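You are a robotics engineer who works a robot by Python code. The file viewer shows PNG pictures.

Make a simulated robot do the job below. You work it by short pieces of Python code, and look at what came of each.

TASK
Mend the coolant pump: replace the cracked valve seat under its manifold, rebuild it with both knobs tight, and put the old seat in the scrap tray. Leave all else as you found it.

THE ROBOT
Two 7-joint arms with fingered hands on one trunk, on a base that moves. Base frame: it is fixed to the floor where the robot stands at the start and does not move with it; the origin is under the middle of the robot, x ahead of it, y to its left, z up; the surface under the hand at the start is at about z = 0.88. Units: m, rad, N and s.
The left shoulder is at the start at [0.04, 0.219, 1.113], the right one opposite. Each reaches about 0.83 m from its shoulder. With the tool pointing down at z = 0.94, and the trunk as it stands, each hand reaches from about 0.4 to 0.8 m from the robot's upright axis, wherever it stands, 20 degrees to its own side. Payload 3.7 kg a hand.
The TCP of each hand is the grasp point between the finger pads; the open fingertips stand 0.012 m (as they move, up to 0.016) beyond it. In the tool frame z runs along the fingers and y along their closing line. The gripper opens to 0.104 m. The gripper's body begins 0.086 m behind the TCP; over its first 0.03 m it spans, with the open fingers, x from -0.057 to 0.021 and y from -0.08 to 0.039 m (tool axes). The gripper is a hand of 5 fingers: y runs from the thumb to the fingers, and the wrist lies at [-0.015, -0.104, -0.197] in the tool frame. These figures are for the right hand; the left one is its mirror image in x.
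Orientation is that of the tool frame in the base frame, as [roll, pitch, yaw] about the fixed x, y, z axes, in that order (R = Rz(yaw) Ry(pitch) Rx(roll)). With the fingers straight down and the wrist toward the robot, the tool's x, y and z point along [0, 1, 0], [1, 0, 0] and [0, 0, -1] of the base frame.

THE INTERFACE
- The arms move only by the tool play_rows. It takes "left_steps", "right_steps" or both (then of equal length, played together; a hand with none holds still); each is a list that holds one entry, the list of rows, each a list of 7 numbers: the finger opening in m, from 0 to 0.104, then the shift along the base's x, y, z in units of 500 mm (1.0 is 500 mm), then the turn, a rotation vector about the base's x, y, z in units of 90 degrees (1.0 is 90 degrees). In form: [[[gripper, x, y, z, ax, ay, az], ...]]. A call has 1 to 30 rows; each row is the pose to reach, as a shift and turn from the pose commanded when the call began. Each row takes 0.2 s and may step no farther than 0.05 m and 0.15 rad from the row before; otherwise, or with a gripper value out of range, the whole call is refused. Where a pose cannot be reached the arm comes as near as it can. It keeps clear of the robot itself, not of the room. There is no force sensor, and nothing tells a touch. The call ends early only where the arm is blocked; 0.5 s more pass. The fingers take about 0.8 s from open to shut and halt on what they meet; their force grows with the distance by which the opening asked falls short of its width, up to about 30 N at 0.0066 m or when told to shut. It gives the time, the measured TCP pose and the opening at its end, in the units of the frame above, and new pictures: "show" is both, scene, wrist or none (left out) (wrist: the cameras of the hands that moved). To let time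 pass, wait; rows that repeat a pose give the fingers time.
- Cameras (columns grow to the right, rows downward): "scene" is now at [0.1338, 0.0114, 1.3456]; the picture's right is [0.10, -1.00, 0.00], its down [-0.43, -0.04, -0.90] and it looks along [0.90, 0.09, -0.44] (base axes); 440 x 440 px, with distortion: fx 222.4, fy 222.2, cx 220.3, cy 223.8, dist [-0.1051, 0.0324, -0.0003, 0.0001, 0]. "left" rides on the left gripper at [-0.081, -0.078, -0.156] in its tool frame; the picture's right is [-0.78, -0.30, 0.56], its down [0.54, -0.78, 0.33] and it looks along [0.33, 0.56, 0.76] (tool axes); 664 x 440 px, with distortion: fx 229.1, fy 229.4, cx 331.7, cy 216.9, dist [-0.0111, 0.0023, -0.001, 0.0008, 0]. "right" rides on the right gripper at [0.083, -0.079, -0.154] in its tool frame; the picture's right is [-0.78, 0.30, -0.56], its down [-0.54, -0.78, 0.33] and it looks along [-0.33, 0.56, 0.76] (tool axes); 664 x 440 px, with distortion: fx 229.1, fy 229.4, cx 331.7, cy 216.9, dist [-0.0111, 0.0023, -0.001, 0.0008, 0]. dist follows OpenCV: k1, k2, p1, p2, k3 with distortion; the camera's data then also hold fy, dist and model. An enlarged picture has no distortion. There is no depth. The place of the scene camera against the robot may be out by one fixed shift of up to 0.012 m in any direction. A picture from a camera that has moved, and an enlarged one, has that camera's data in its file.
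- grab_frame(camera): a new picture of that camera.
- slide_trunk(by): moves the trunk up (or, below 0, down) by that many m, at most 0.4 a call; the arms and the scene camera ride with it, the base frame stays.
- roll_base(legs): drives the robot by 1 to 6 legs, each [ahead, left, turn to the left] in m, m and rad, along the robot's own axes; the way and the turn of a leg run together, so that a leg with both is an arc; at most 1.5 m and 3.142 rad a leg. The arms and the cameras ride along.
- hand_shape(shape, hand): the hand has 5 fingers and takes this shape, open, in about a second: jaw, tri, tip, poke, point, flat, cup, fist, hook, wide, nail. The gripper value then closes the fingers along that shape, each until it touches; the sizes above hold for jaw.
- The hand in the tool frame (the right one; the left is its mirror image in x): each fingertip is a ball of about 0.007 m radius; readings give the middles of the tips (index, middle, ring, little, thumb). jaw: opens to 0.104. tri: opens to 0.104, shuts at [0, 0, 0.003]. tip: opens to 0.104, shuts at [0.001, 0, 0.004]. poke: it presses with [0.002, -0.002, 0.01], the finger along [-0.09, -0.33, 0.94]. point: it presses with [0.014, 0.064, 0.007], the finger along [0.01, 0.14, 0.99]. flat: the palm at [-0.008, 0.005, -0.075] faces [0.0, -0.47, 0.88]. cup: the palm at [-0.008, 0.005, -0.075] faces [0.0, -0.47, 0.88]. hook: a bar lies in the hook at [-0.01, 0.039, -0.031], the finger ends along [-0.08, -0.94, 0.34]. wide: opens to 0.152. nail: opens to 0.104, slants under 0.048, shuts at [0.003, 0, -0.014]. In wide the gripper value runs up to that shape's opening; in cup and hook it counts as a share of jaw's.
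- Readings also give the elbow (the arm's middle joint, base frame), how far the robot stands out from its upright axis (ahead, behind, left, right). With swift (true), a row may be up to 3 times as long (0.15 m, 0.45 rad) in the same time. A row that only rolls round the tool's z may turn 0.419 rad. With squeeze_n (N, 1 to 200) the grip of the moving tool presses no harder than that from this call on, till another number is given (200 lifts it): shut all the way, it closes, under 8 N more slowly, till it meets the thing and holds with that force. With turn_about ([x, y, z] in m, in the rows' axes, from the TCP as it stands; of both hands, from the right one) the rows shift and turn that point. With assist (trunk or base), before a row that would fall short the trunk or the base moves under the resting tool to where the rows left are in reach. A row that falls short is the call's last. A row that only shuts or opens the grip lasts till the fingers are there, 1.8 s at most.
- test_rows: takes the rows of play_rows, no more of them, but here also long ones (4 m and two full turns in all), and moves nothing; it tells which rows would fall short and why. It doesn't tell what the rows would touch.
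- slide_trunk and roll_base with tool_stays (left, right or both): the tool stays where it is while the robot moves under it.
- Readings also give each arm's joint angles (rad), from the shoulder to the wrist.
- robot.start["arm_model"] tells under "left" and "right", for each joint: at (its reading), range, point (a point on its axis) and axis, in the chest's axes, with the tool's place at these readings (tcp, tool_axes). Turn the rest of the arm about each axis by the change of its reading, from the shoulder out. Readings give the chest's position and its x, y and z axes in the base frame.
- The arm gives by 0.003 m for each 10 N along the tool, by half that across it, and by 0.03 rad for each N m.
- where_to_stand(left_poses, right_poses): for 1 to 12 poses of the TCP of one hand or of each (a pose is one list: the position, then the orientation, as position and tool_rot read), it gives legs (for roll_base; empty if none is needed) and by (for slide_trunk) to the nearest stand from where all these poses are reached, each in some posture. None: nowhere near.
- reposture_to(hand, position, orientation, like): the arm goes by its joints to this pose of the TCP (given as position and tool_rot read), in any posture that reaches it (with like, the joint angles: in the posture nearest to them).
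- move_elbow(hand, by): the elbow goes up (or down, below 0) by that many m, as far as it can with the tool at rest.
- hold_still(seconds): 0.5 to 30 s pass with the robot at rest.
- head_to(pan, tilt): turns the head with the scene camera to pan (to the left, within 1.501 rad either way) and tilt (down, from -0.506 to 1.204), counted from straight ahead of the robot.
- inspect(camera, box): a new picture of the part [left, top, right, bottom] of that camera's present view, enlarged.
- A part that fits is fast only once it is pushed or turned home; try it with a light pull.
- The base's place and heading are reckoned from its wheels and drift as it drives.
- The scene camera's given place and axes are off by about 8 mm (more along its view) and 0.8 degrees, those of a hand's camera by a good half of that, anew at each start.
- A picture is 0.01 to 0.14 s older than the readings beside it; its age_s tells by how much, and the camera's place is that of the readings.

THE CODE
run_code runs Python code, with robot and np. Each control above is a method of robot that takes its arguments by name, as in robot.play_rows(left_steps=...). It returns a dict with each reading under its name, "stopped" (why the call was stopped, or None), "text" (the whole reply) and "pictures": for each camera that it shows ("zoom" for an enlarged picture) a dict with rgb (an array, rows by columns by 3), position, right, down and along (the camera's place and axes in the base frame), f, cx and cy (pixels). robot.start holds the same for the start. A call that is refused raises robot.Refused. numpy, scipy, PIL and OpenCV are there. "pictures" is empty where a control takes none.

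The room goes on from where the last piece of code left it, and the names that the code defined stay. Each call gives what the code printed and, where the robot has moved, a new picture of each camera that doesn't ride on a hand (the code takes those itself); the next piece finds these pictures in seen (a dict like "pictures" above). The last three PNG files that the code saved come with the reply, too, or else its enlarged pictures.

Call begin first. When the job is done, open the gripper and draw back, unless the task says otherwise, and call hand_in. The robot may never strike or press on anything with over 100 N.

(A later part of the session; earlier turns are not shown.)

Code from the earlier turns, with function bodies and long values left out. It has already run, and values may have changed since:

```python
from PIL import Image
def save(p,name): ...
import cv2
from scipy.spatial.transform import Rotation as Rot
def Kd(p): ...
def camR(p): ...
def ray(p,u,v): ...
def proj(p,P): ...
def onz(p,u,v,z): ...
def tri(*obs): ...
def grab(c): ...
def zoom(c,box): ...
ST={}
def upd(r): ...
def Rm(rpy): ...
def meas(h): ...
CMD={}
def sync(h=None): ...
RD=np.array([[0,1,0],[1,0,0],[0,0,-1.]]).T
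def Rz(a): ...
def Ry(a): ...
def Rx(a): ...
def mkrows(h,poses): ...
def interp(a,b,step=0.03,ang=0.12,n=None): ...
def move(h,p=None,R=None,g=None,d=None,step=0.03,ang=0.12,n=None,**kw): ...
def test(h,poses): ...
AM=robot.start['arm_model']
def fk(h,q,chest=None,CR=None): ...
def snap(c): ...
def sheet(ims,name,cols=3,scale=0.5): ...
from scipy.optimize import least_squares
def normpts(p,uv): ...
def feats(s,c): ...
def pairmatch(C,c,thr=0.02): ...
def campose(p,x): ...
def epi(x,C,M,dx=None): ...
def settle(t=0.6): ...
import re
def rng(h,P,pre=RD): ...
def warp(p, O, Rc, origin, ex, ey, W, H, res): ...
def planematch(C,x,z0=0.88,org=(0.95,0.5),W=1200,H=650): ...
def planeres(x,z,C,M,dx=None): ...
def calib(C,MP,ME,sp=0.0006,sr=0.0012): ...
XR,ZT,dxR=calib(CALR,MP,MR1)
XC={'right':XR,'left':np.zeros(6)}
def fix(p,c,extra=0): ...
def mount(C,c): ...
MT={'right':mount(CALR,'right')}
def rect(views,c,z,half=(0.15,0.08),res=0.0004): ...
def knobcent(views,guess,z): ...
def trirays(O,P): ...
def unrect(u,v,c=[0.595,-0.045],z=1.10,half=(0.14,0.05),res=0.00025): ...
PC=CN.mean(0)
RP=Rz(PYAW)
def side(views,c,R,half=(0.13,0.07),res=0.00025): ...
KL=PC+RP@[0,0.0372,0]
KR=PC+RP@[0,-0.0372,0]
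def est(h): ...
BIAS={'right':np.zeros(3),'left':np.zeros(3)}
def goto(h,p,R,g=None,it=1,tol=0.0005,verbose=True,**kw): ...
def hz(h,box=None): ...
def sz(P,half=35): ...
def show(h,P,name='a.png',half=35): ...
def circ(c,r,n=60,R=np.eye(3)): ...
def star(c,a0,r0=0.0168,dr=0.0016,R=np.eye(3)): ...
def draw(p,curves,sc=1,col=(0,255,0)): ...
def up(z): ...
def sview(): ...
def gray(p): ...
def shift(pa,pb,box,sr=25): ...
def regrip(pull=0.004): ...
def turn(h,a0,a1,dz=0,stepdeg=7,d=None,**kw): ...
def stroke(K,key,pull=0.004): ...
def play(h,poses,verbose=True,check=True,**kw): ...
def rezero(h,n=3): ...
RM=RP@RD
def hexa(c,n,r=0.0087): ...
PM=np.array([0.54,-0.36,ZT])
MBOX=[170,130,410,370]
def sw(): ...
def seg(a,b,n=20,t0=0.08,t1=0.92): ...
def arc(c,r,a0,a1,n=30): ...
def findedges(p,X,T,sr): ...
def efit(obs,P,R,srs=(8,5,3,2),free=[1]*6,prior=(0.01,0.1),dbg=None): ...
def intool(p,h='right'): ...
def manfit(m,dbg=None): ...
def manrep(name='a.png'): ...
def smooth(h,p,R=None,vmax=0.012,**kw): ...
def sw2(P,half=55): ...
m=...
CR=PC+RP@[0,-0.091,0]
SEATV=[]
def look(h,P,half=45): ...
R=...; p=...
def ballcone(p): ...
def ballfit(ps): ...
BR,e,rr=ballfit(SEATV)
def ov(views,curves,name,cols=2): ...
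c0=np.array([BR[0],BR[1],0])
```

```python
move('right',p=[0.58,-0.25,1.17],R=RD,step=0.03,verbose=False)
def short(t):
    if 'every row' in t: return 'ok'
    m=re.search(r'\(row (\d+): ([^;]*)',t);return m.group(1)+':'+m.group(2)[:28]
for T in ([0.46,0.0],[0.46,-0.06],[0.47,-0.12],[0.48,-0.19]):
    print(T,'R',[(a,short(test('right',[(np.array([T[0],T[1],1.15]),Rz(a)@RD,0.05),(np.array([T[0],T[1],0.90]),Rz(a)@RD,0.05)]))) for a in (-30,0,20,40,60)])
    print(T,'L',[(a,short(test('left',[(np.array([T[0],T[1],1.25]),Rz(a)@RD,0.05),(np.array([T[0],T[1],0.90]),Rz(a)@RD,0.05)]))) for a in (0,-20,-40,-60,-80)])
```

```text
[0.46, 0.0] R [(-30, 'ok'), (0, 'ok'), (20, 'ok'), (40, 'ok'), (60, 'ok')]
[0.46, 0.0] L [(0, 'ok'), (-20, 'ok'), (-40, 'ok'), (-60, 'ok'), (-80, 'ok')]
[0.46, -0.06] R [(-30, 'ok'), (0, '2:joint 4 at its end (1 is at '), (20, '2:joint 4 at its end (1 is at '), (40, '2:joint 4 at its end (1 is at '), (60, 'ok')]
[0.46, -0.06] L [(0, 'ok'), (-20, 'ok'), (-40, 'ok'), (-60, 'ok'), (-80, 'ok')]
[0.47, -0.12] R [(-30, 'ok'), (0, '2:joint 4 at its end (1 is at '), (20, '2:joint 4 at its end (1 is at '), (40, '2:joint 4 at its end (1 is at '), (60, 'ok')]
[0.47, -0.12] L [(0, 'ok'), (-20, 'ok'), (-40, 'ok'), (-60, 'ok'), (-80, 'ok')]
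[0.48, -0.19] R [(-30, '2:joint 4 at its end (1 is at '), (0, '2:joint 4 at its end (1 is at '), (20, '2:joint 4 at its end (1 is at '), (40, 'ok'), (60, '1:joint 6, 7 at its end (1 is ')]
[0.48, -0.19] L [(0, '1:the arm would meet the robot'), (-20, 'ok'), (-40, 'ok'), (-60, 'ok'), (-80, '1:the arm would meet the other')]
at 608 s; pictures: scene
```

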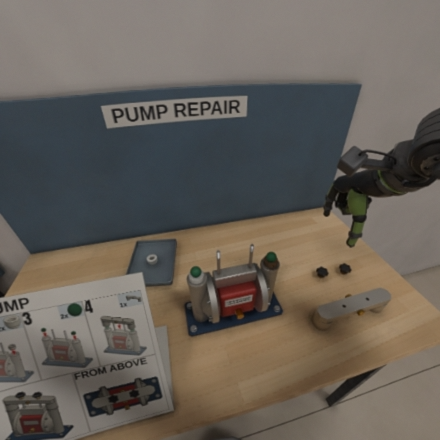

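```python
upd(robot.hand_shape(shape='tri',hand='left'))
sync('left');CMD['left'][2]=0.06
poses=[([0.64,0.30,1.27],Rz(0)),([0.64,0.28,1.26],Rz(-35)),([0.68,0.20,1.25],Rz(-30)@Ry(12)),([0.68,0.25,1.25],Rz(0)@Ry(15)),([0.68,0.30,1.25],Rz(0)@Rx(-20)),([0.68,0.32,1.25],Rz(30)@Rx(-15)),([0.66,0.28,1.25],Rz(60)),([0.62,0.22,1.26],Rz(90)),([0.64,0.2,1.25],Rz(65)@Ry(-15)),([0.68,0.22,1.25],Rz(30)@Ry(-20)),([0.70,0.25,1.25],Rz(0)@Ry(-25)),([0.66,0.32,1.25],Rz(0)@Rx(18)),([0.68,0.25,1.25],Rz(-35)@Ry(-20))]
t=test('left',[(np.array(p),R@RD,0.06) for p,R in poses]);print(t)
if 'every row' in t:
    CALL=[]
    for p,R in poses:
        move('left',p=p,R=R@RD,g=0.06,step=0.04,ang=0.14,verbose=False);settle(1.0)
        CALL.append(snap('left'));print(ST['left_elbow'],end=' ')
    sheet([c['full']['rgb'] for c in CALL],'a.png',cols=4,scale=0.5)
```

```text
every row is in reach
left fingertips at the last pose, as now bent (base frame): [[0.721, 0.212, 1.266], [0.732, 0.225, 1.265], [0.674, 0.285, 1.296], [0.678, 0.296, 1.299], [0.635, 0.282, 1.227]]
[0.3569, 0.49, 1.3084] [0.3649, 0.4902, 1.2862] [0.4312, 0.4082, 1.3192] [0.4174, 0.4214, 1.3304] [0.3529, 0.5038, 1.2818] [0.3583, 0.4939, 1.3016] [0.4097, 0.4076, 1.3609] [0.3963, 0.3209, 1.4469] [0.3842, 0.3006, 1.4631] [0.3574, 0.3859, 1.4478] [0.3181, 0.4828, 1.3833] [0.328, 0.4556, 1.4093] [0.3107, 0.5094, 1.3269]
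at 642 s; pictures: scene, a.png
```

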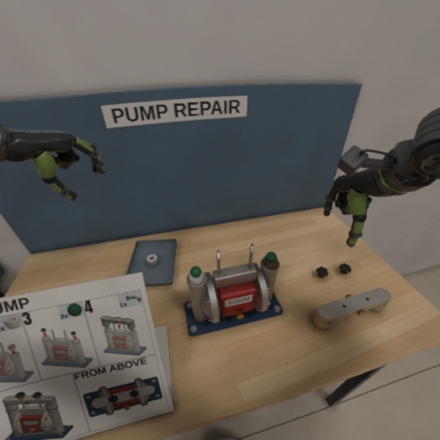

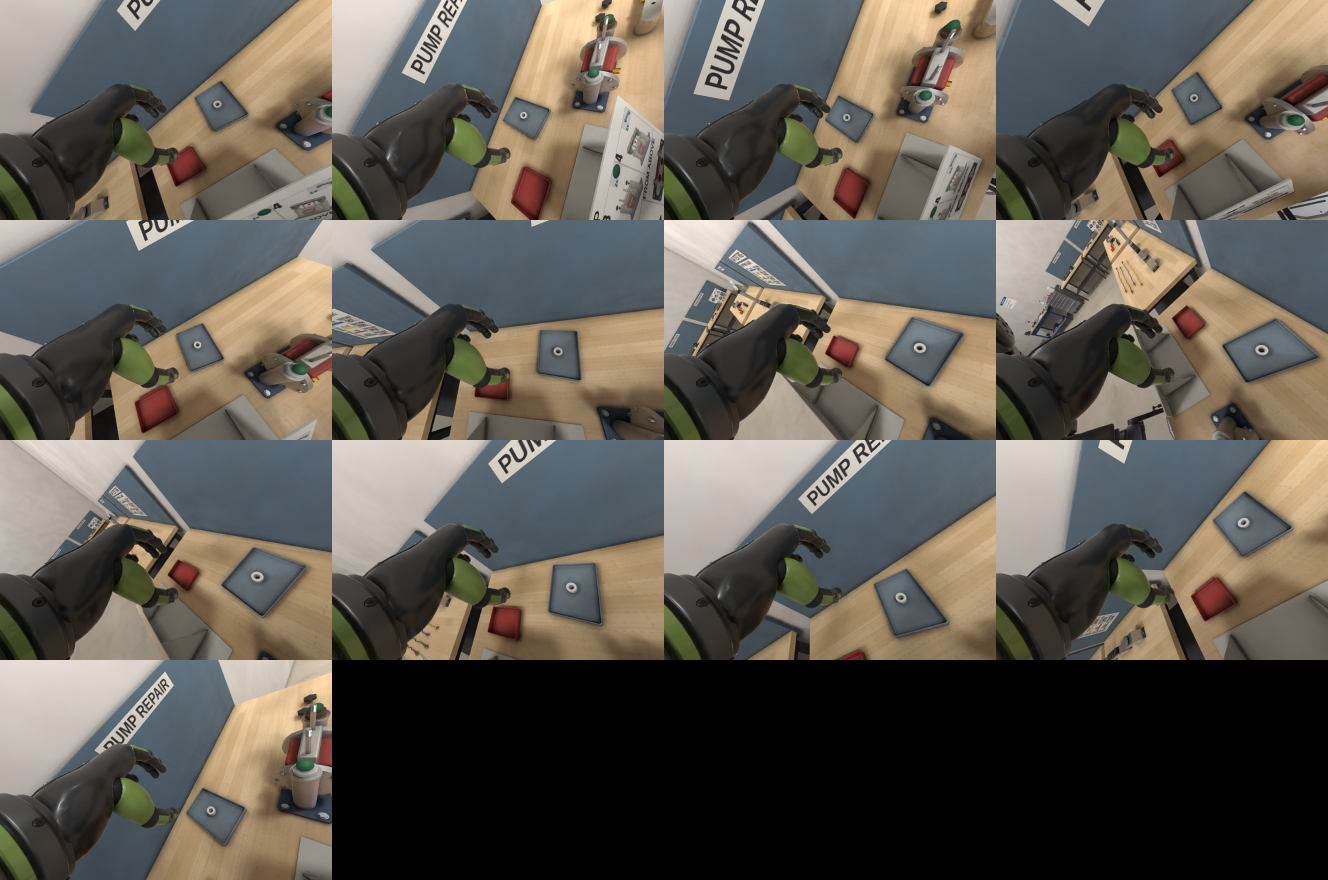

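```python
MPL,imsL=planematch(CALL,np.zeros(6),org=(1.0,0.65),W=1000,H=550);print(len(MPL),np.bincount(MPL[:,:2].astype(int).ravel()))
ML=pairmatch(CALL,'left');e=epi(np.zeros(6),CALL,ML);ML1=ML[abs(e)<0.02];print(len(ML1))
XL,ZTL,dxL=calib(CALL,MPL,ML1)
MPL,imsL=planematch(CALL,XL,ZTL,org=(1.0,0.65),W=1000,H=550);print(len(MPL))
XL,ZTL,dxL=calib(CALL,MPL,ML1)
XC['left']=XL;MT['left']=mount(CALL,'left');print(MT['left'])
VL=[[fix(z,'left',dxL[k]) for z in s['z']] for k,s in enumerate(CALL)]
sheet([imsL[k][2] for k in (0,3,4,7)],'a.png',cols=2,scale=0.66)
z=hz('left',[234,160,434,360]);im=np.array(z['rgb']).astype(np.uint8).copy();zz=intool(z,'left')
for f in ST['left_fingertips']:
    uv=proj(zz,f);dd=(np.array(f)-zz['position'])@zz['along'];cv2.circle(im,tuple(int(a) for a in uv),int(z['f']*0.007/dd),(255,0,0),1)
Image.fromarray(im).save('b.png')
```

```text
1859 [390 368 342 340 331 313 233 249 196 189 182 254 331]
4262
rigid [0.0024 0.002  0.0079 0.0007 0.0017 0.0001 0.8838] [0.0007 0.0016]
x [ 0.0035  0.0014  0.0069  0.0002 -0.0013  0.0015  0.8844] sd [0.0005 0.0004 0.001  0.0009 0.0007 0.001  0.0016]
plane res [0.0761 0.2178] epi [0.3941 1.2487]
[[-0.5 -0.6 -0.9 -0.8  0.8  1.4]
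 [ 0.3  0.8 -0.5  0.6  1.3 -0.2]
 [-0.3  0.2  0.3 -1.1  0.4  0.8]
 [-0.8  0.1 -0.2 -0.9 -0.4  0.5]
 [ 1.  -0.2  1.1  1.1 -1.  -1.2]
 [ 0.6  0.1  0.7 -0.2 -1.1 -0.1]
 [-0.2  0.2  0.  -0.5  0.5  0.5]
 [ 0.1  0.2  0.5  1.   0.3  1.6]
 [ 0.2  0.3  0.2  0.1 -0.9 -0.8]
 [-0.5 -0.7 -0.3  0.6  0.3 -0.8]
 [-0.  -0.3 -0.4  0.4 -0.2  0.1]
 [-0.2 -0.7  0.1 -0.4 -0.2 -1.4]
 [ 0.3  0.5 -0.6  0.   0.1 -0.5]]
1710
rigid [0.0025 0.0021 0.0078 0.001  0.0015 0.     0.8838] [0.0007 0.0015]
x [ 0.0036  0.0014  0.0069  0.0003 -0.0014  0.0014  0.8842] sd [0.0005 0.0004 0.001  0.0009 0.0007 0.001  0.0016]
plane res [0.0764 0.2138] epi [0.3945 1.2447]
[[-0.5 -0.5 -0.9 -0.6  0.7  1.3]
 [ 0.3  0.8 -0.5  0.5  1.3 -0.2]
 [-0.3  0.2  0.4 -1.   0.4  0.7]
 [-0.8  0.1 -0.2 -0.9 -0.4  0.4]
 [ 1.  -0.2  1.1  1.  -1.1 -1.2]
 [ 0.6  0.1  0.7 -0.1 -1.1 -0.1]
 [-0.2  0.2  0.  -0.4  0.7  0.5]
 [ 0.1  0.1  0.4  0.9  0.4  1.7]
 [ 0.2  0.4  0.2  0.2 -0.9 -0.8]
 [-0.6 -0.7 -0.2  0.6  0.4 -0.8]
 [ 0.  -0.3 -0.4  0.4 -0.3  0.2]
 [-0.1 -0.6  0.1 -0.4 -0.3 -1.5]
 [ 0.2  0.4 -0.6 -0.2  0.1 -0.4]]
(array([-0.0814, -0.0759, -0.1482]), array([[-0.7745,  0.5365,  0.3351],
       [-0.2968, -0.7761,  0.5565],
       [ 0.5586,  0.3316,  0.7603]]))
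at 642 s; pictures: a.png, b.png
```

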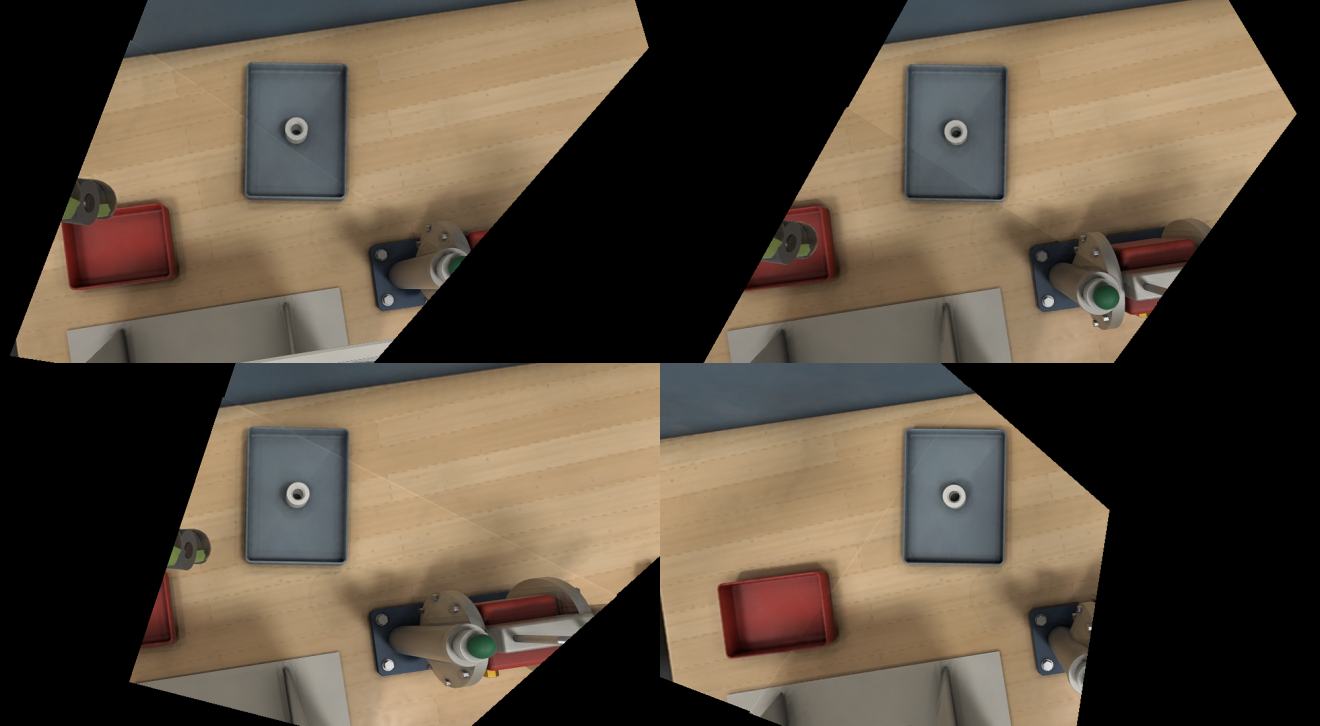

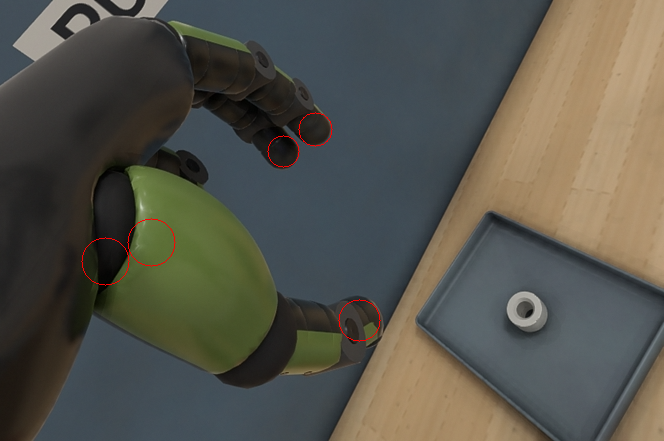

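```python
def calibz(C,MP,ME,z,x0,sp=0.0006,sr=0.0012):
    n=len(C)
    def f(v):
        x=v[:6];dx=v[6:].reshape(n,6)
        a=planeres(x,z,C,MP,dx)/0.0004;b=epi(x,C,ME,dx)/0.0007
        rob=lambda r:np.sign(r)*np.sqrt(np.log1p(r*r))
        return np.r_[rob(a)*0.7,rob(b)*0.7,(dx/np.array([sp]*3+[sr]*3)).ravel()]
    s=least_squares(f,np.r_[x0,np.zeros(6*n)],x_scale=0.001,max_nfev=40);v=s.x
    print(v[:6],np.std(v[6:].reshape(n,6),0)*1e3);return v[:6],v[6:].reshape(n,6)
XL,dxL=calibz(CALL,MPL,ML1,0.8802,XL)
XC['left']=XL;MT['left']=mount(CALL,'left');print(MT['left'][0])
VL=[[fix(z,'left',dxL[k]) for z in s['z']] for k,s in enumerate(CALL)]
def inview(vs,P,mg=25):
    for v in vs:
        u=proj(v,P);H,W=v['rgb'].shape[:2]
        if mg<u[0]<W-mg and mg<u[1]<H-mg: return v
def crop(p,P,h=40,sc=1):
    u,v=np.round(proj(p,P)).astype(int);H,W=p['rgb'].shape[:2];x0=max(0,u-h);y0=max(0,v-h)
    q=dict(p);q['rgb']=p['rgb'][y0:v+h,x0:u+h];q['cx']=p['cx']-x0;q['cy']=p['cy']-y0
    if sc!=1:
        q['rgb']=cv2.resize(np.asarray(q['rgb']).astype(np.uint8),None,fx=sc,fy=sc,interpolation=cv2.INTER_CUBIC);q['f']=q['f']*sc;q['cx']=(q['cx']+.5)*sc-.5;q['cy']=(q['cy']+.5)*sc-.5
    return q
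BL0=PC+RP@[0,0.0875,-0.0344]
vs=[crop(v,BL0,45) for v in [inview(VL[k],BL0) for k in (1,2,3,4,12)] if v]
BL,e,rr=ballfit(vs);print(BL,(BL-PC)@RP,e,rr)
NS=np.array([0.797,0.202,0.90])
sv=[crop(v,NS,32,5) for v in [inview(VL[k],NS) for k in range(13)] if v]
ov(sv,[circ(NS+up(0.003),0.016)],'a.png',cols=4)
save(VL[3][1],'b.png');save(VL[2][1],'c.png')
```

```text
[ 0.0038  0.0015  0.0058  0.0002 -0.0015  0.0013] [0.3892 0.4826 0.6161 0.6137 0.7864 0.9134]
[-0.0819 -0.0766 -0.1489]
[0.5821 0.042  1.0675] [-0.001   0.0876 -0.0344] [0.1709 0.1518 0.1716 0.1765] [np.float64(0.012189438200426514), np.float64(0.01204412212511294), np.float64(0.012128949689674486), np.float64(0.012200312355866303)]
at 642 s; pictures: a.png, b.png, c.png
```

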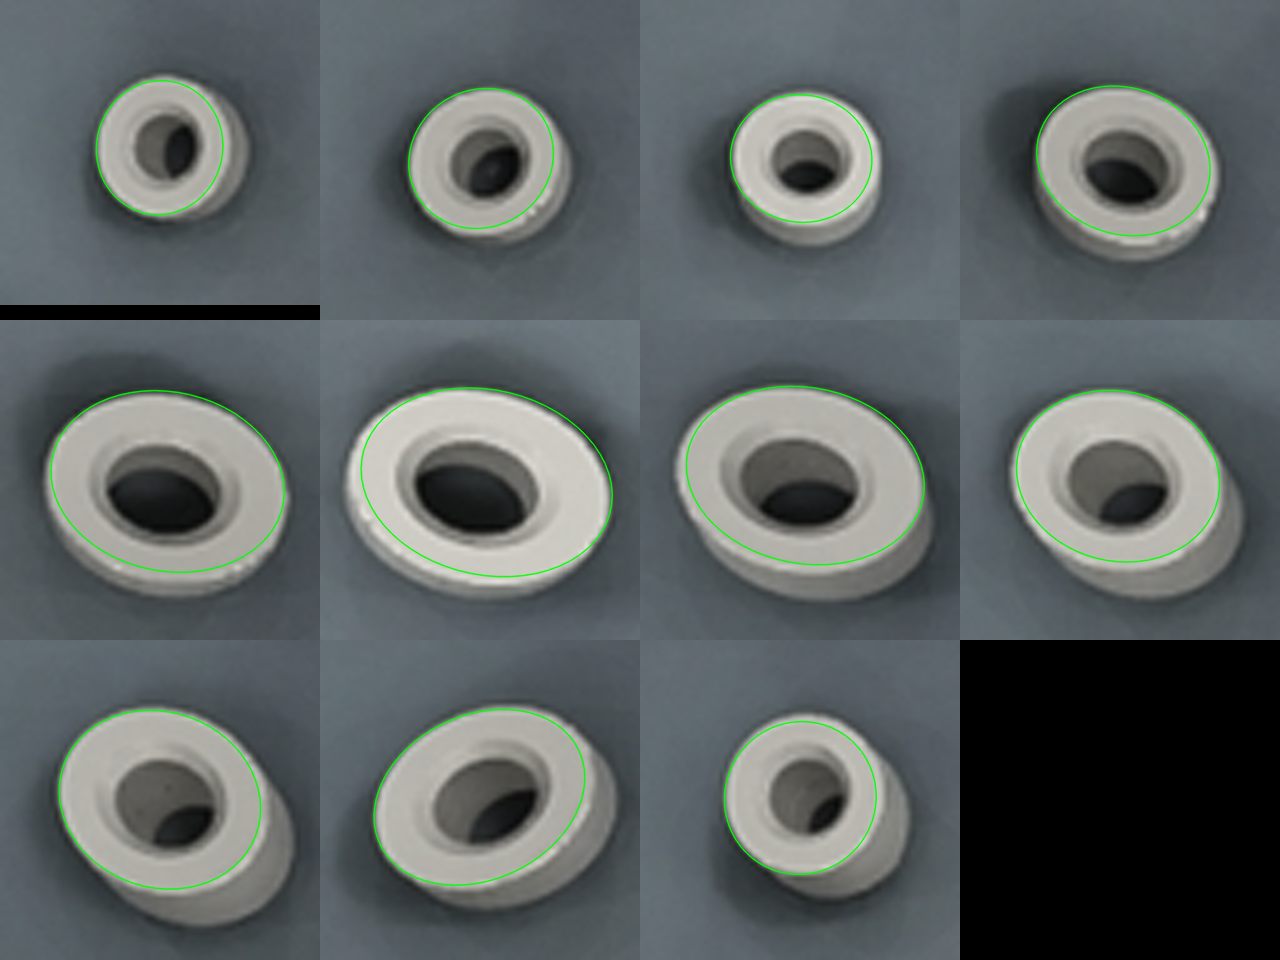

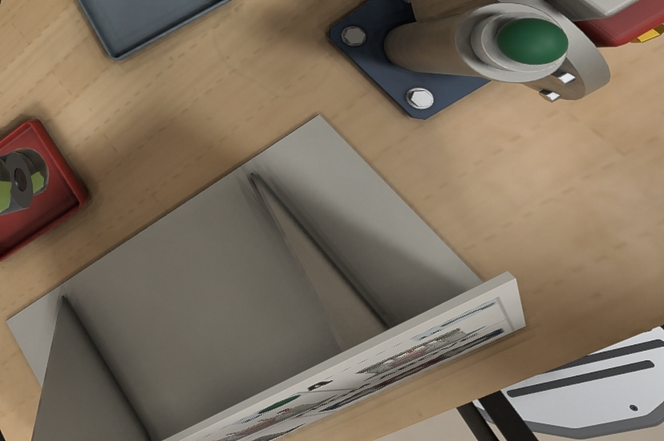

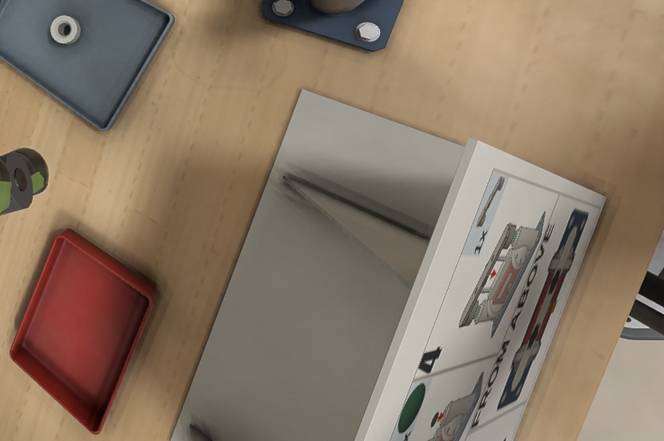

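```python
P,R,q=efit([(v,arc([0,0,0],0.0085,0,350,30)[:0]) for v in []]+[(v,arc([0,0,0],0.0163,0,354,60)) for v in sv],NS+[-0.0005,-0.0007,0.002],np.eye(3),srs=(6,4,3),free=[1,1,1,0,0,0]);print(P,q);NS=P
CT,e=tri((VL[3][1],516,278),(VL[2][1],477,140));print('card top front',CT,e)
CTb,e=tri((VL[3][1],509,271),(VL[2][1],468,138));print('card top back',CTb,e)
CB,e=tri((VL[3][1],525,325),(VL[2][1],605,197));print('card bottom',CB,e)
print(onz(VL[2][1],357,440,CTb[2]),onz(VL[3][1],160,440,CTb[2]))
for uv in [(66,230),(157,285),(97,433),(11,356)]: print(onz(VL[2][1],*uv,0.905),onz(VL[2][1],*uv,0.915))
print(tri((VL[3][1],36,120),(VL[2][1],66,230)),tri((VL[3][1],86,201),(VL[2][1],157,285)))
print(tri((VL[3][1],250,174),(VL[2][1],284,177)),tri((VL[3][1],63,296),(VL[2][1],190,425)))
print(ST['left_joint angles'],ST['left_elbow'])
```

```text
[0.795  0.2014 0.906 ] (0.49, 574, 660)
card top front [0.523  0.1296 1.1487] [0.0002 0.0002]
card top back [0.5255 0.1302 1.1483] [0.0004 0.0004]
card bottom [0.3764 0.1066 0.893 ] [0.0002 0.0002]
[0.5037 0.2605 1.1483] [0.4992 0.3007 1.1483]
[0.6806 0.3899 0.905 ] [0.679  0.3852 0.915 ]
[0.5822 0.3711 0.905 ] [0.5825 0.3667 0.915 ]
[0.561  0.5298 0.905 ] [0.5618 0.5223 0.915 ]
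[0.6648 0.5445 0.905 ] [0.6635 0.5366 0.915 ]
(array([0.6826, 0.3956, 0.8927]), array([0.0002, 0.0002])) (array([0.5808, 0.3811, 0.8913]), array([0.0038, 0.0038]))
(array([0.5377, 0.2194, 0.8711]), array([0.0007, 0.0007])) (array([0.5021, 0.4619, 0.8915]), array([0.0001, 0.0001]))
[2.265, 1.08, -1.915, 1.733, 1.895, -0.798, 0.035] [0.3107, 0.5094, 1.3269]
at 642 s; pictures: none, as the robot has not moved
```

```python
cdir=np.array([-0.152,0.988,0]);CARD=np.array([CTb+(CB-CTb)*s+cdir*t for s in np.linspace(0,1,16) for t in np.linspace(0,0.43,44)])
PUMP=np.array([K+up(0.015-z) for K in(KL,KR) for z in np.linspace(0,0.06,7)]+[B+up(0.012) for B in(BL,BR)]+[PC+RP@[x,y,z] for x in(-0.022,0.022) for y in np.linspace(-0.11,0.11,12) for z in(-0.055,)]+[PC+RP@[0.062*np.cos(t),y,-0.138+0.062*np.sin(t)] for y in(-0.055,0.055) for t in np.linspace(0,np.pi,9)])
def dseg(Pts,a,b):
    d=b-a;t=np.clip((Pts-a)@d/(d@d),0,1);return np.linalg.norm(Pts-a-t[:,None]*d,axis=1).min()
def clear(h,q=None):
    P,R,pts,_=fk(h,ST[h+'_joint angles'] if q is None else q);s=1 if h=='right' else -1
    cam=P+R@[0.083*s,-0.079,-0.16];palm=P+R@[-0.018*s,-0.02,-0.085]
    out={}
    for n,Pts in(('card',CARD),('pump',PUMP)):
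        out[n]=np.round([dseg(Pts,pts[1],pts[3]),dseg(Pts,pts[3],pts[5]),dseg(Pts,pts[5],palm),dseg(Pts,pts[6],cam)],3).tolist()
    return out
smooth('left',[0.72,0.24,1.22],RD,vmax=0.035,verbose=False)
smooth('left',[0.795,0.2014,1.13],RD,vmax=0.03);print(ST['left_elbow'],clear('left'),ST['left_joint angles'])
r=upd(robot.move_elbow(hand='left',by=0.15));print(r['stopped'],ST['left_elbow'],clear('left'),ST['left_joint angles'],ST['left_position'])
r=upd(robot.head_to(pan=0.35,tilt=0.55))
```

```text
left at [0.7959 0.2015 1.1305] err [0.0009 0.0001 0.0005] rerr [0.001  0.0016 0.0002] gap 0.0589 t 646.9
[0.4413, 0.3704, 1.3598] {'card': [0.21, 0.202, 0.249, 0.238], 'pump': [0.426, 0.323, 0.286, 0.249]} [2.066, 0.475, -2.126, 1.246, 1.644, -0.937, 0.784]
None [0.4268, 0.3325, 1.4071] {'card': [0.248, 0.225, 0.249, 0.238], 'pump': [0.432, 0.323, 0.286, 0.25]} [2.238, 0.326, -2.517, 1.243, 2.011, -0.71, 0.702] [0.7963, 0.2014, 1.1306]
at 649 s; pictures: scene
```

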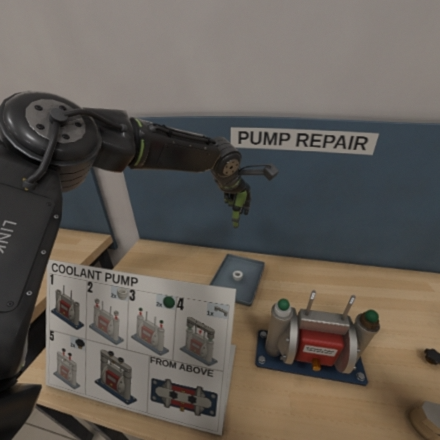

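```python
def ik(h,P,R,q0,q3=None):
    lo,hi=np.array(AM[h]['range']).T
    def f(q):
        p,r,_,_=fk(h,q)
        return np.r_[(p-P)*10,Rot.from_matrix(r@R.T).as_rotvec()*2,(q[2]-q3)*1 if q3 is not None else 0,0.002*(q-q0)]
    s=least_squares(f,np.clip(q0,lo+1e-3,hi-1e-3),bounds=(lo,hi));return s.x,np.linalg.norm(s.fun[:6])
q0=np.array(ST['left_joint angles'])
for nm,P,R in [('seat0',NS,RD),('seat30',NS,Rz(30)@RD),('seat-20',NS,Rz(-20)@RD),('seat tilt',NS,Ry(10)@RD),('scrap0',[0.625,0.46,0.91],Ry(25)@RD),('scrap60',[0.625,0.46,0.91],Rz(60)@RD),('scrap90',[0.625,0.46,0.91],Rz(90)@RD),('scrap120',[0.625,0.46,0.91],Rz(120)@RD),('scrap40',[0.625,0.46,0.91],Ry(40)@RD)]:
    for q3 in(-2.5,-2.1,-1.7):
        q,e=ik('left',np.array(P),R,q0,q3);print(nm,q3,round(e,3),np.round(q,2),fk('left',q)[2][3],clear('left',q)['card'])
```

```text
seat0 -2.5 0.0 [ 1.78  0.32 -2.5   1.2   1.38 -0.46  1.22] [0.4819 0.3279 1.277 ] [0.129, 0.086, 0.182, 0.208]
seat0 -2.1 0.0 [ 1.61  0.46 -2.1   1.2   1.17 -0.68  1.09] [0.472  0.3659 1.2298] [0.083, 0.059, 0.182, 0.208]
seat0 -1.7 0.0 [ 1.4   0.53 -1.7   1.2   0.98 -0.87  0.95] [0.46   0.3818 1.1781] [0.04, 0.019, 0.182, 0.208]
seat30 -2.5 0.0 [ 1.76  0.18 -2.5   1.13  1.4  -0.81  1.71] [0.4919 0.2859 1.2728] [0.125, 0.085, 0.18, 0.224]
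seat30 -2.1 0.0 [ 1.6   0.33 -2.1   1.13  1.1  -1.03  1.62] [0.4866 0.3249 1.2272] [0.079, 0.06, 0.18, 0.224]
seat30 -1.7 0.0 [ 1.4   0.39 -1.7   1.13  0.84 -1.2   1.49] [0.4765 0.3419 1.1751] [0.032, 0.019, 0.18, 0.224]
seat-20 -2.5 0.0 [ 1.76  0.37 -2.5   1.13  1.99 -0.29  0.3 ] [0.4783 0.3425 1.27  ] [0.123, 0.086, 0.198, 0.187]
seat-20 -2.1 0.0 [ 1.6   0.5  -2.1   1.13  1.56 -0.5   0.41] [0.4671 0.3766 1.2268] [0.081, 0.058, 0.198, 0.187]
seat-20 -1.7 0.0 [ 1.4   0.56 -1.7   1.13  1.31 -0.69  0.36] [0.4553 0.391  1.1793] [0.043, 0.02, 0.198, 0.187]
seat tilt -2.5 0.0 [ 1.74  0.25 -2.5   0.98  1.97 -0.59  0.66] [0.4891 0.3059 1.2661] [0.118, 0.093, 0.214, 0.231]
seat tilt -2.1 0.0 [ 1.6   0.37 -2.1   0.98  1.57 -0.78  0.72] [0.4827 0.3377 1.2282] [0.081, 0.067, 0.214, 0.231]
seat tilt -1.7 0.0 [ 1.43  0.42 -1.7   0.98  1.27 -0.96  0.69] [0.4745 0.3517 1.1846] [0.04, 0.03, 0.214, 0.231]
scrap0 -2.5 0.0 [ 1.93  0.98 -2.5   1.34  1.91 -0.82  0.19] [0.36   0.4966 1.2789] [0.169, 0.058, 0.141, 0.145]
scrap0 -2.1 0.0 [ 1.7   1.08 -2.1   1.34  1.68 -0.98  0.23] [0.3431 0.5119 1.2405] [0.153, 0.039, 0.141, 0.145]
scrap0 -1.7 0.0 [ 1.44  1.13 -1.7   1.34  1.52 -1.11  0.24] [0.3327 0.5172 1.2065] [0.143, 0.022, 0.141, 0.145]
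scrap60 -2.5 0.0 [ 1.94  1.   -2.5   1.75  0.96 -1.13  2.06] [0.356  0.4992 1.2796] [0.172, 0.019, 0.082, 0.123]
scrap60 -2.1 0.0 [ 1.67  1.12 -2.1   1.75  0.86 -1.28  1.93] [0.3349 0.5169 1.2339] [0.155, 0.004, 0.082, 0.123]
scrap60 -1.7 0.0 [ 1.36  1.16 -1.7   1.75  0.77 -1.39  1.83] [0.3209 0.5224 1.1965] [0.148, 0.01, 0.082, 0.123]
scrap90 -2.5 0.0 [ 1.89  0.81 -2.5   1.56  1.3  -1.31  2.38] [0.4017 0.4602 1.2856] [0.155, 0.051, 0.125, 0.149]
scrap90 -2.1 0.0 [ 1.66  0.94 -2.1   1.56  1.11 -1.52  2.3 ] [0.3807 0.4858 1.2362] [0.125, 0.028, 0.125, 0.149]
scrap90 -1.7 0.0 [ 1.39  0.99 -1.7   1.56  0.94 -1.67  2.21] [0.3657 0.4947 1.1916] [0.11, 0.004, 0.125, 0.149]
scrap120 -2.5 0.0 [ 1.82  0.67 -2.5   1.28  1.67 -1.46  2.6 ] [0.4329 0.4264 1.2762] [0.136, 0.073, 0.177, 0.181]
scrap120 -2.1 0.0 [ 1.63  0.79 -2.1   1.28  1.41 -1.66  2.59] [0.415  0.4537 1.2322] [0.103, 0.046, 0.177, 0.181]
scrap120 -1.7 0.0 [ 1.4   0.85 -1.7   1.28  1.17 -1.83  2.54] [0.4013 0.4641 1.1884] [0.082, 0.016, 0.177, 0.181]
scrap40 -2.5 0.0 [ 1.79  0.78 -2.5   1.    2.19 -1.1  -0.02] [0.4128 0.4531 1.2645] [0.132, 0.074, 0.198, 0.189]
scrap40 -2.1 0.0 [ 1.63  0.87 -2.1   1.    1.88 -1.24  0.06] [0.3972 0.4716 1.2317] [0.112, 0.052, 0.198, 0.189]
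scrap40 -1.7 0.0 [ 1.44  0.91 -1.7   1.    1.63 -1.38  0.08] [0.3868 0.4789 1.1981] [0.098, 0.028, 0.198, 0.189]
at 649 s; pictures: none, as the robot has not moved
```

```python
def clear(h,q=None):
    P,R,pts,ax=fk(h,ST[h+'_joint angles'] if q is None else q);s=1 if h=='right' else -1
    cam=P+R@[0.083*s,-0.079,-0.16];palm=P+R@[-0.018*s,-0.02,-0.085]
    u=(pts[4]-pts[5]);u/=np.linalg.norm(u);w=pts[2]-pts[1];w/=np.linalg.norm(w)
    out={}
    for n,Pts in(('card',CARD),('pump',PUMP)):
        out[n]=np.round([min(dseg(Pts,pts[1],pts[3]),dseg(Pts,pts[1],pts[1]+w*0.31)),min(dseg(Pts,pts[3],pts[5]),dseg(Pts,pts[5],pts[5]+u*0.29)),dseg(Pts,pts[5],palm),dseg(Pts,pts[6],cam)],3).tolist()
    return out
def elbowup(h='left'):
    if ST[h+'_joint angles'][2]>-2.42:
        upd(robot.move_elbow(hand=h,by=0.1))
for z in (1.09,1.05,1.02,0.99,0.965):
    move('left',p=[NS[0],NS[1],z],g=0.056,step=0.015,verbose=False)
    print(z,ST['left_joint angles'][2],ST['left_elbow'],clear('left')['card'],ST['chest position'])
    elbowup()
settle(0.6)
a=hz('left');save(a,'a.png')
```

```text
1.09 -2.4 [0.4403, 0.3489, 1.374] [0.224, 0.194, 0.224, 0.216] [0.1432, 0.0204, 1.2288]
1.05 -2.433 [0.4516, 0.3485, 1.3577] [0.208, 0.169, 0.202, 0.201] [0.144, 0.0192, 1.2297]
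1.02 -2.332 [0.4569, 0.3583, 1.3315] [0.181, 0.144, 0.19, 0.194] [0.1438, 0.0206, 1.2286]
0.99 -2.471 [0.4608, 0.3424, 1.3283] [0.18, 0.132, 0.181, 0.191] [0.1438, 0.0205, 1.2283]
0.965 -2.398 [0.4688, 0.3502, 1.3039] [0.156, 0.114, 0.178, 0.193] [0.1439, 0.0205, 1.2273]
at 657 s; pictures: scene, a.png
```

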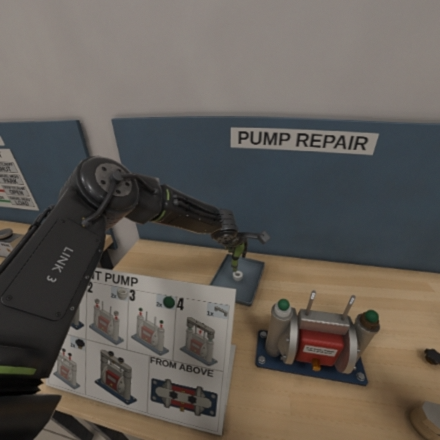

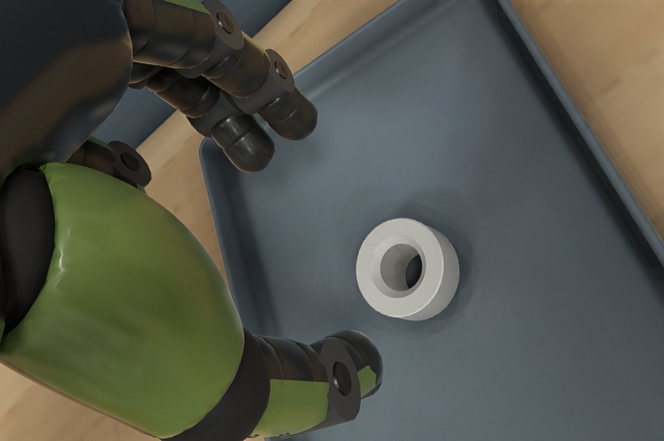

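```python
NSV=[a]
move('right',p=[0.62,-0.22,1.2],R=Rx(35)@Rz(25)@RD,step=0.03,verbose=False);settle(0.5)
f=fix(grab('right'),'right');print(proj(f,CTb))
P,R,pts,ax=fk('left',ST['left_joint angles']);u=(pts[4]-pts[5]);u/=np.linalg.norm(u)
Image.fromarray(draw(f,[np.array([CTb,CTb+cdir*0.2,CTb+cdir*0.42]),np.linspace(pts[5],pts[5]+u*0.29,6),np.linspace(pts[1],pts[3],6)],2)).save('a.png')
```

```text
[ 67.9734 181.4684]
at 660 s; pictures: scene, a.png
```

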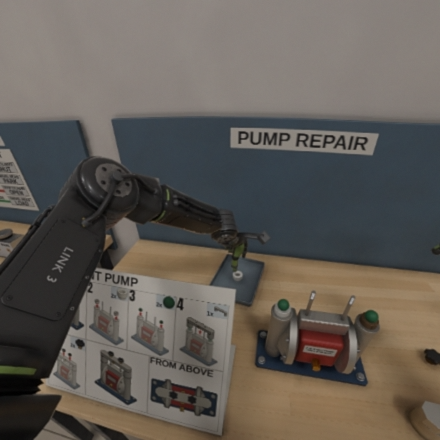

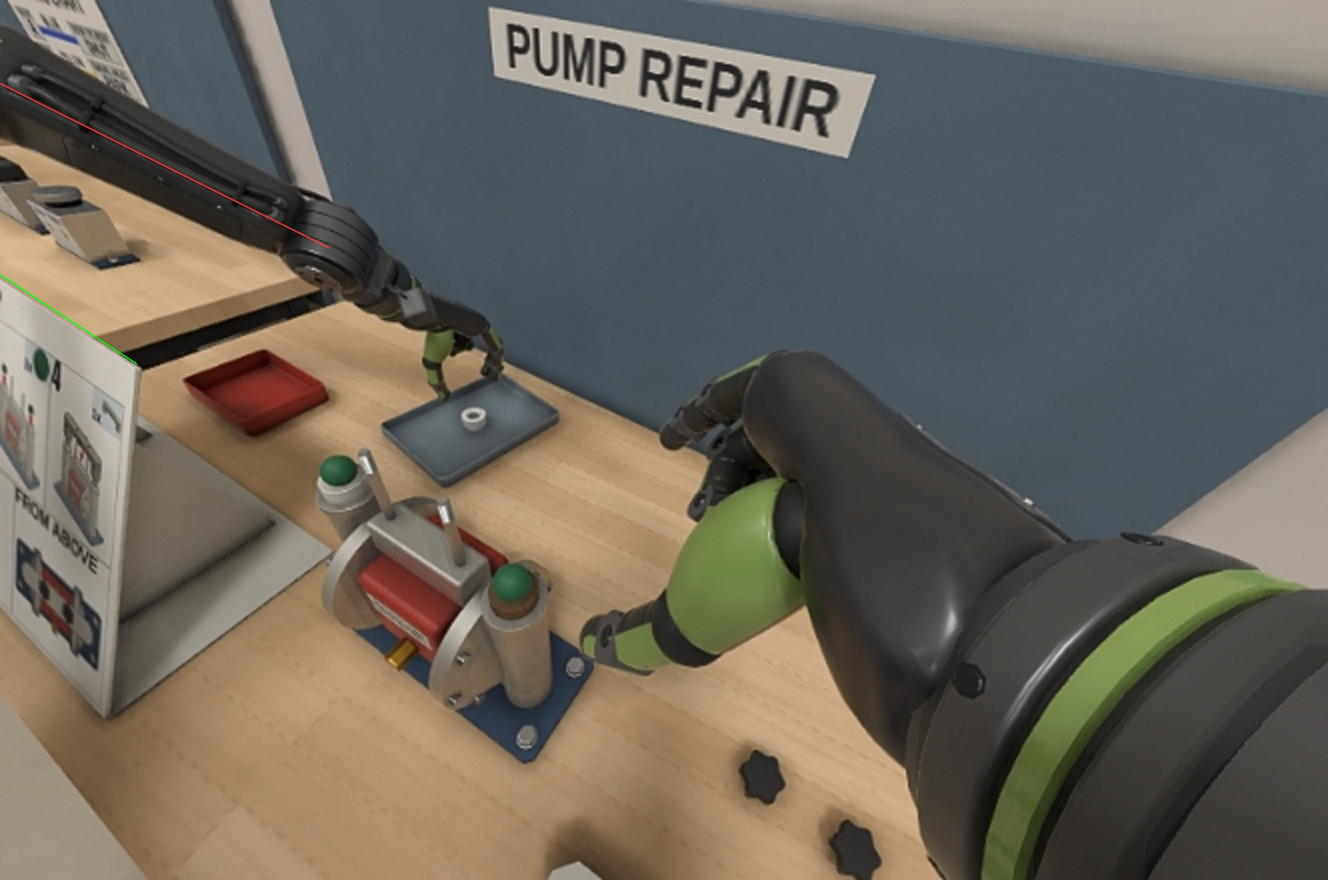

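```python
rz=look('right',NS,20)
move('left',p=[NS[0],NS[1],0.94],step=0.012,verbose=False);elbowup();settle(0.6)
NSV.append(hz('left'));print(clear('left')['card'],est('left')[0]-CMD['left'][0])
cv=[circ(NS,0.0160),circ(NS,0.0092),circ(NS-up(0.012),0.0160),circ(NS-up(0.02),0.012)]
sheet([draw(crop(v,NS,110,3),cv) for v in NSV+[rz]],'a.png',cols=2,scale=1)
```

```text
[0.153, 0.105, 0.175, 0.196] [ 0.0004 -0.0002 -0.0005]
at 662 s; pictures: scene, a.png
```

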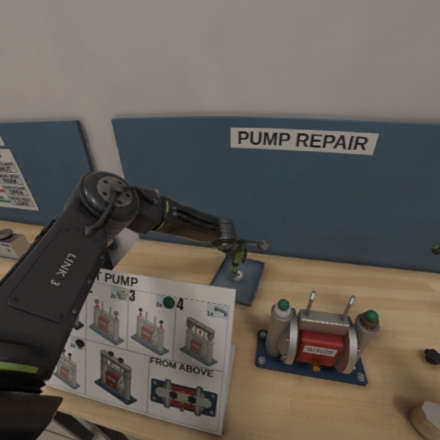

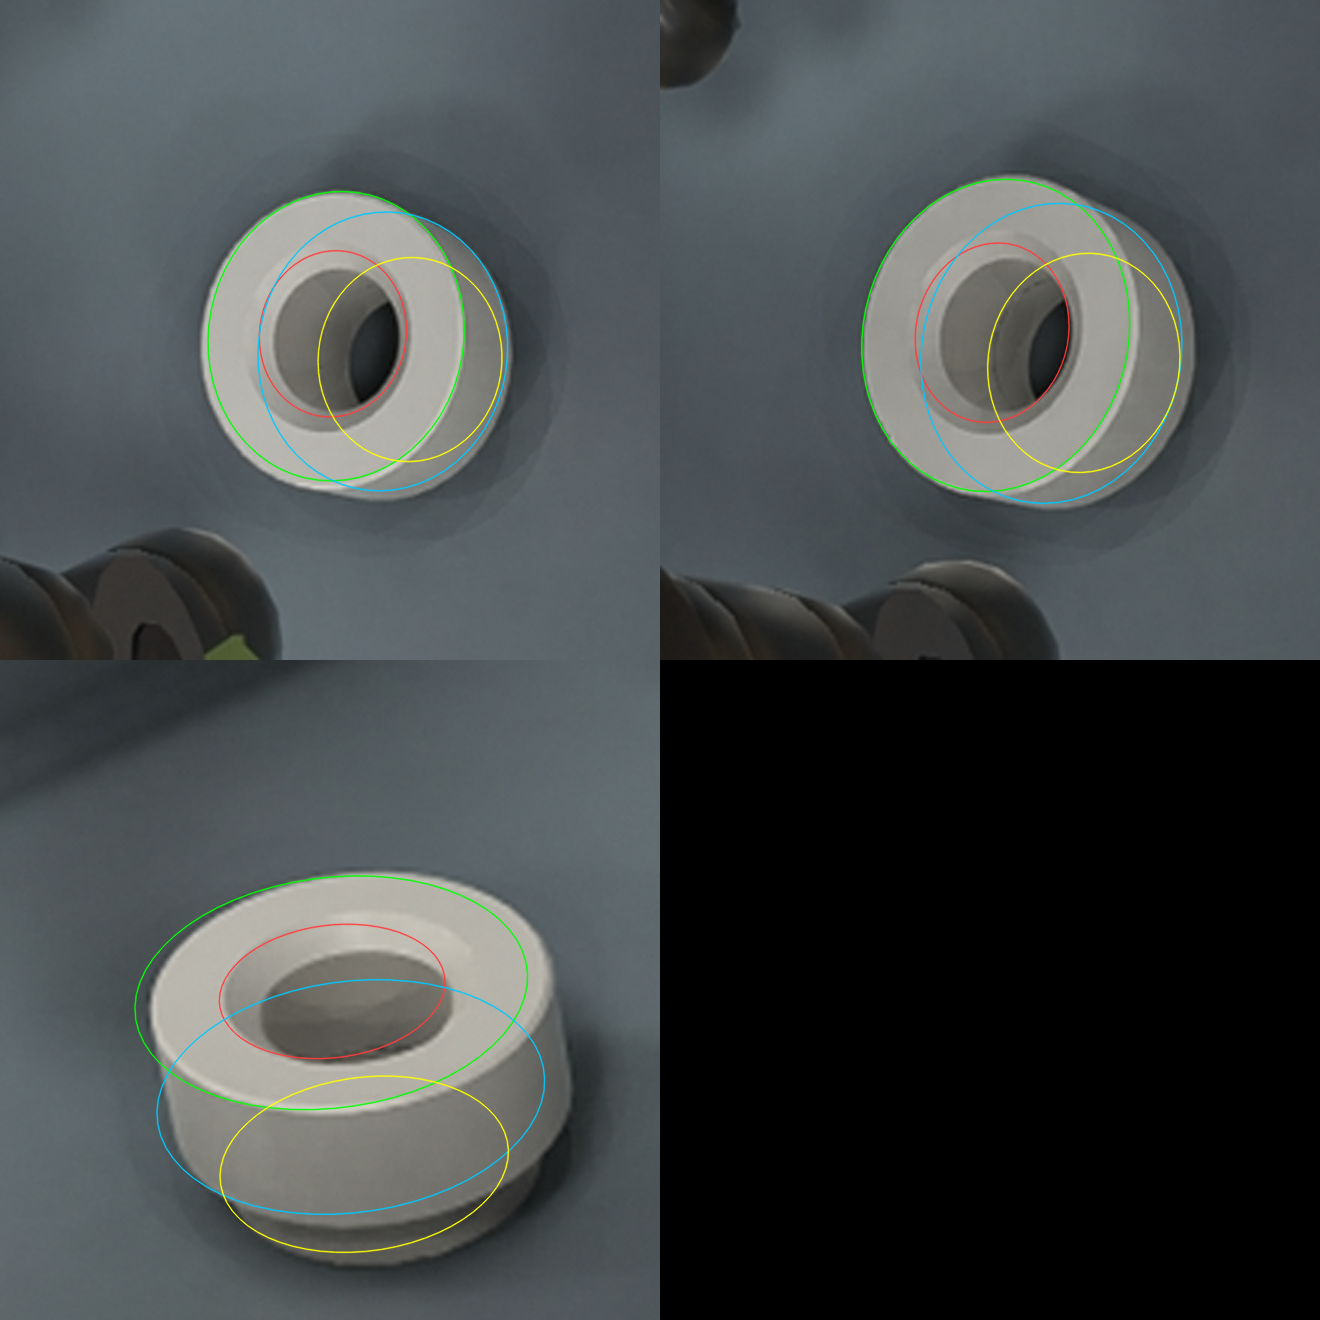

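```python
move('left',p=[NS[0],NS[1]-0.0004,0.92],step=0.01,verbose=False);elbowup()
goto('left',[NS[0],NS[1]-0.0004,0.9038],RD,it=1,step=0.008);print(clear('left')['card'])
a0=hz('left')
move('left',g=0.042,verbose=False)
move('left',g=0.0,squeeze_n=8);settle(0.6)
print(ST['left_fingertips'],est('left')[0]-NS)
a=hz('left');rz=look('right',NS,25)
sheet([a0['rgb'],a['rgb'],rz['rgb']],'a.png',cols=2,scale=1)
```

```text
left goto err [-0.399  -1.8673 -1.4039] rot [ 1.2253  1.5252 -0.2482] bias [-0.4357  0.2713  0.2435] gap 0.0561
[0.121, 0.081, 0.182, 0.208]
left at [0.7955 0.2016 0.9014] err [ 0.      0.0009 -0.0022] rerr [0.001  0.0016 0.0002] gap 0.0249 t 669.3
[[-0.0088, 0.0178, 0.0039], [0.008, 0.0219, 0.004], [0.0251, -0.0065, -0.0645], [0.0375, -0.0068, -0.0693], [-0.0002, -0.0209, 0.0035]] [ 0.0001 -0.0009 -0.004 ]
at 670 s; pictures: scene, a.png
```

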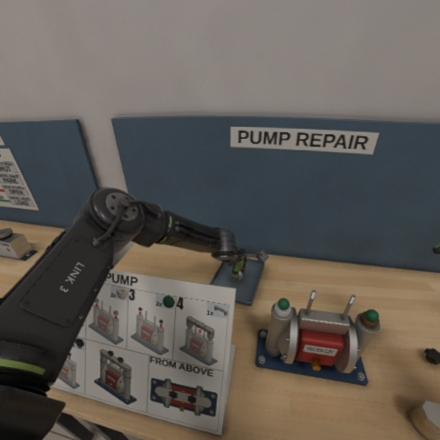

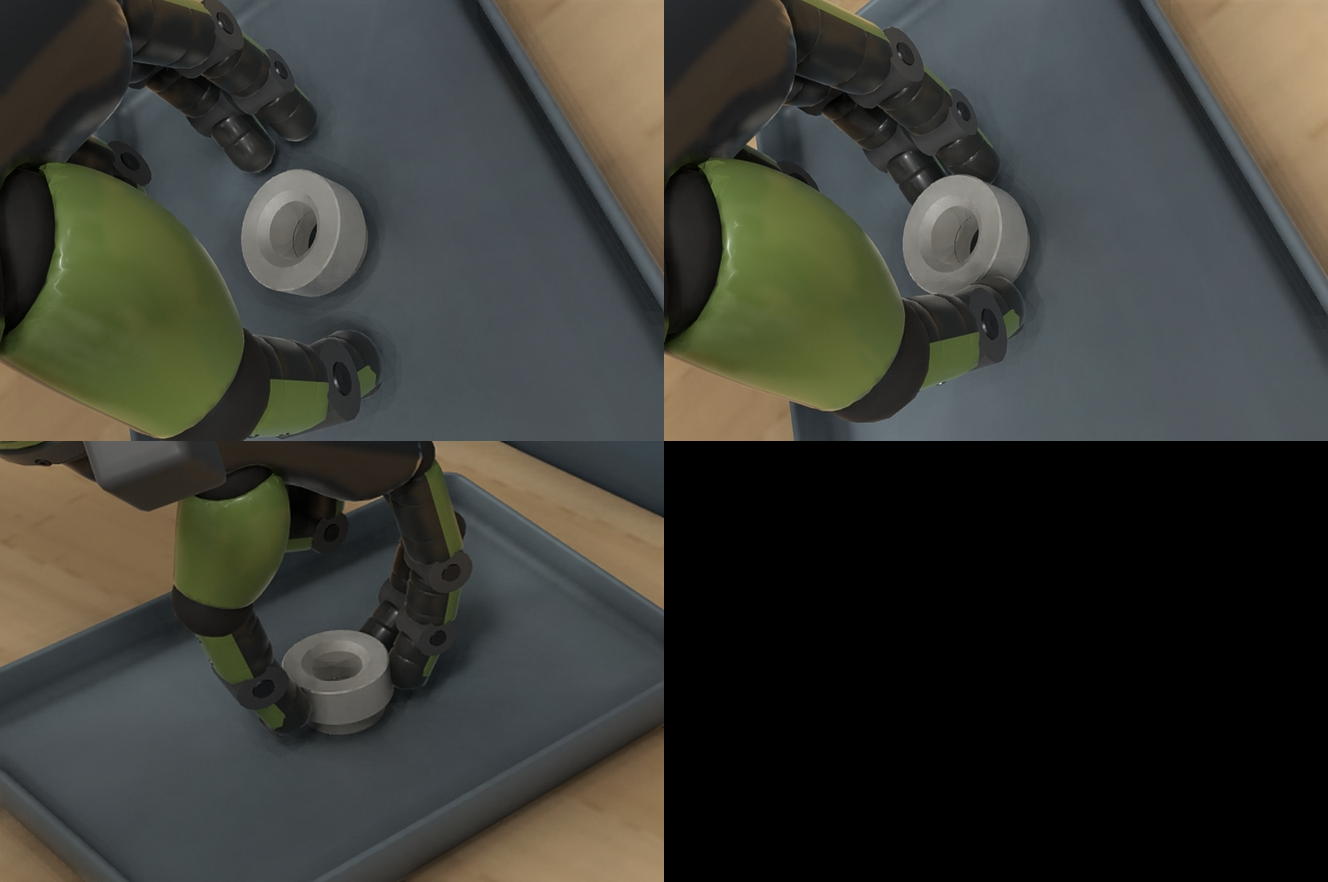

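```python
HS0=a
move('left',d=up(0.016),step=0.004,verbose=False);settle(0.5);a1=hz('left');print(shift(HS0,a1,(245,180,340,280)))
for z in (0.95,0.99,1.04,1.10,1.17):
    move('left',p=[NS[0],NS[1],z],step=0.015,verbose=False);print(z,ST['left_joint angles'][2],clear('left')['card'])
a2=hz('left');print(shift(HS0,a2,(245,180,340,280)))
sheet([a1['rgb'],a2['rgb']],'a.png',cols=2,scale=1)
T1=np.array([0.445,-0.04,ZT]);T2=np.array([0.455,-0.135,ZT])
```

```text
(array([-0.2, -0.3]), 0.96)
0.95 -2.173 [0.119, 0.089, 0.175, 0.193]
0.99 -2.133 [0.137, 0.11, 0.179, 0.189]
1.04 -2.091 [0.162, 0.141, 0.196, 0.196]
1.1 -2.049 [0.185, 0.174, 0.23, 0.221]
1.17 -1.979 [0.209, 0.21, 0.273, 0.264]
(array([ 0.4, -0.7]), 0.86)
at 678 s; pictures: scene, a.png
```

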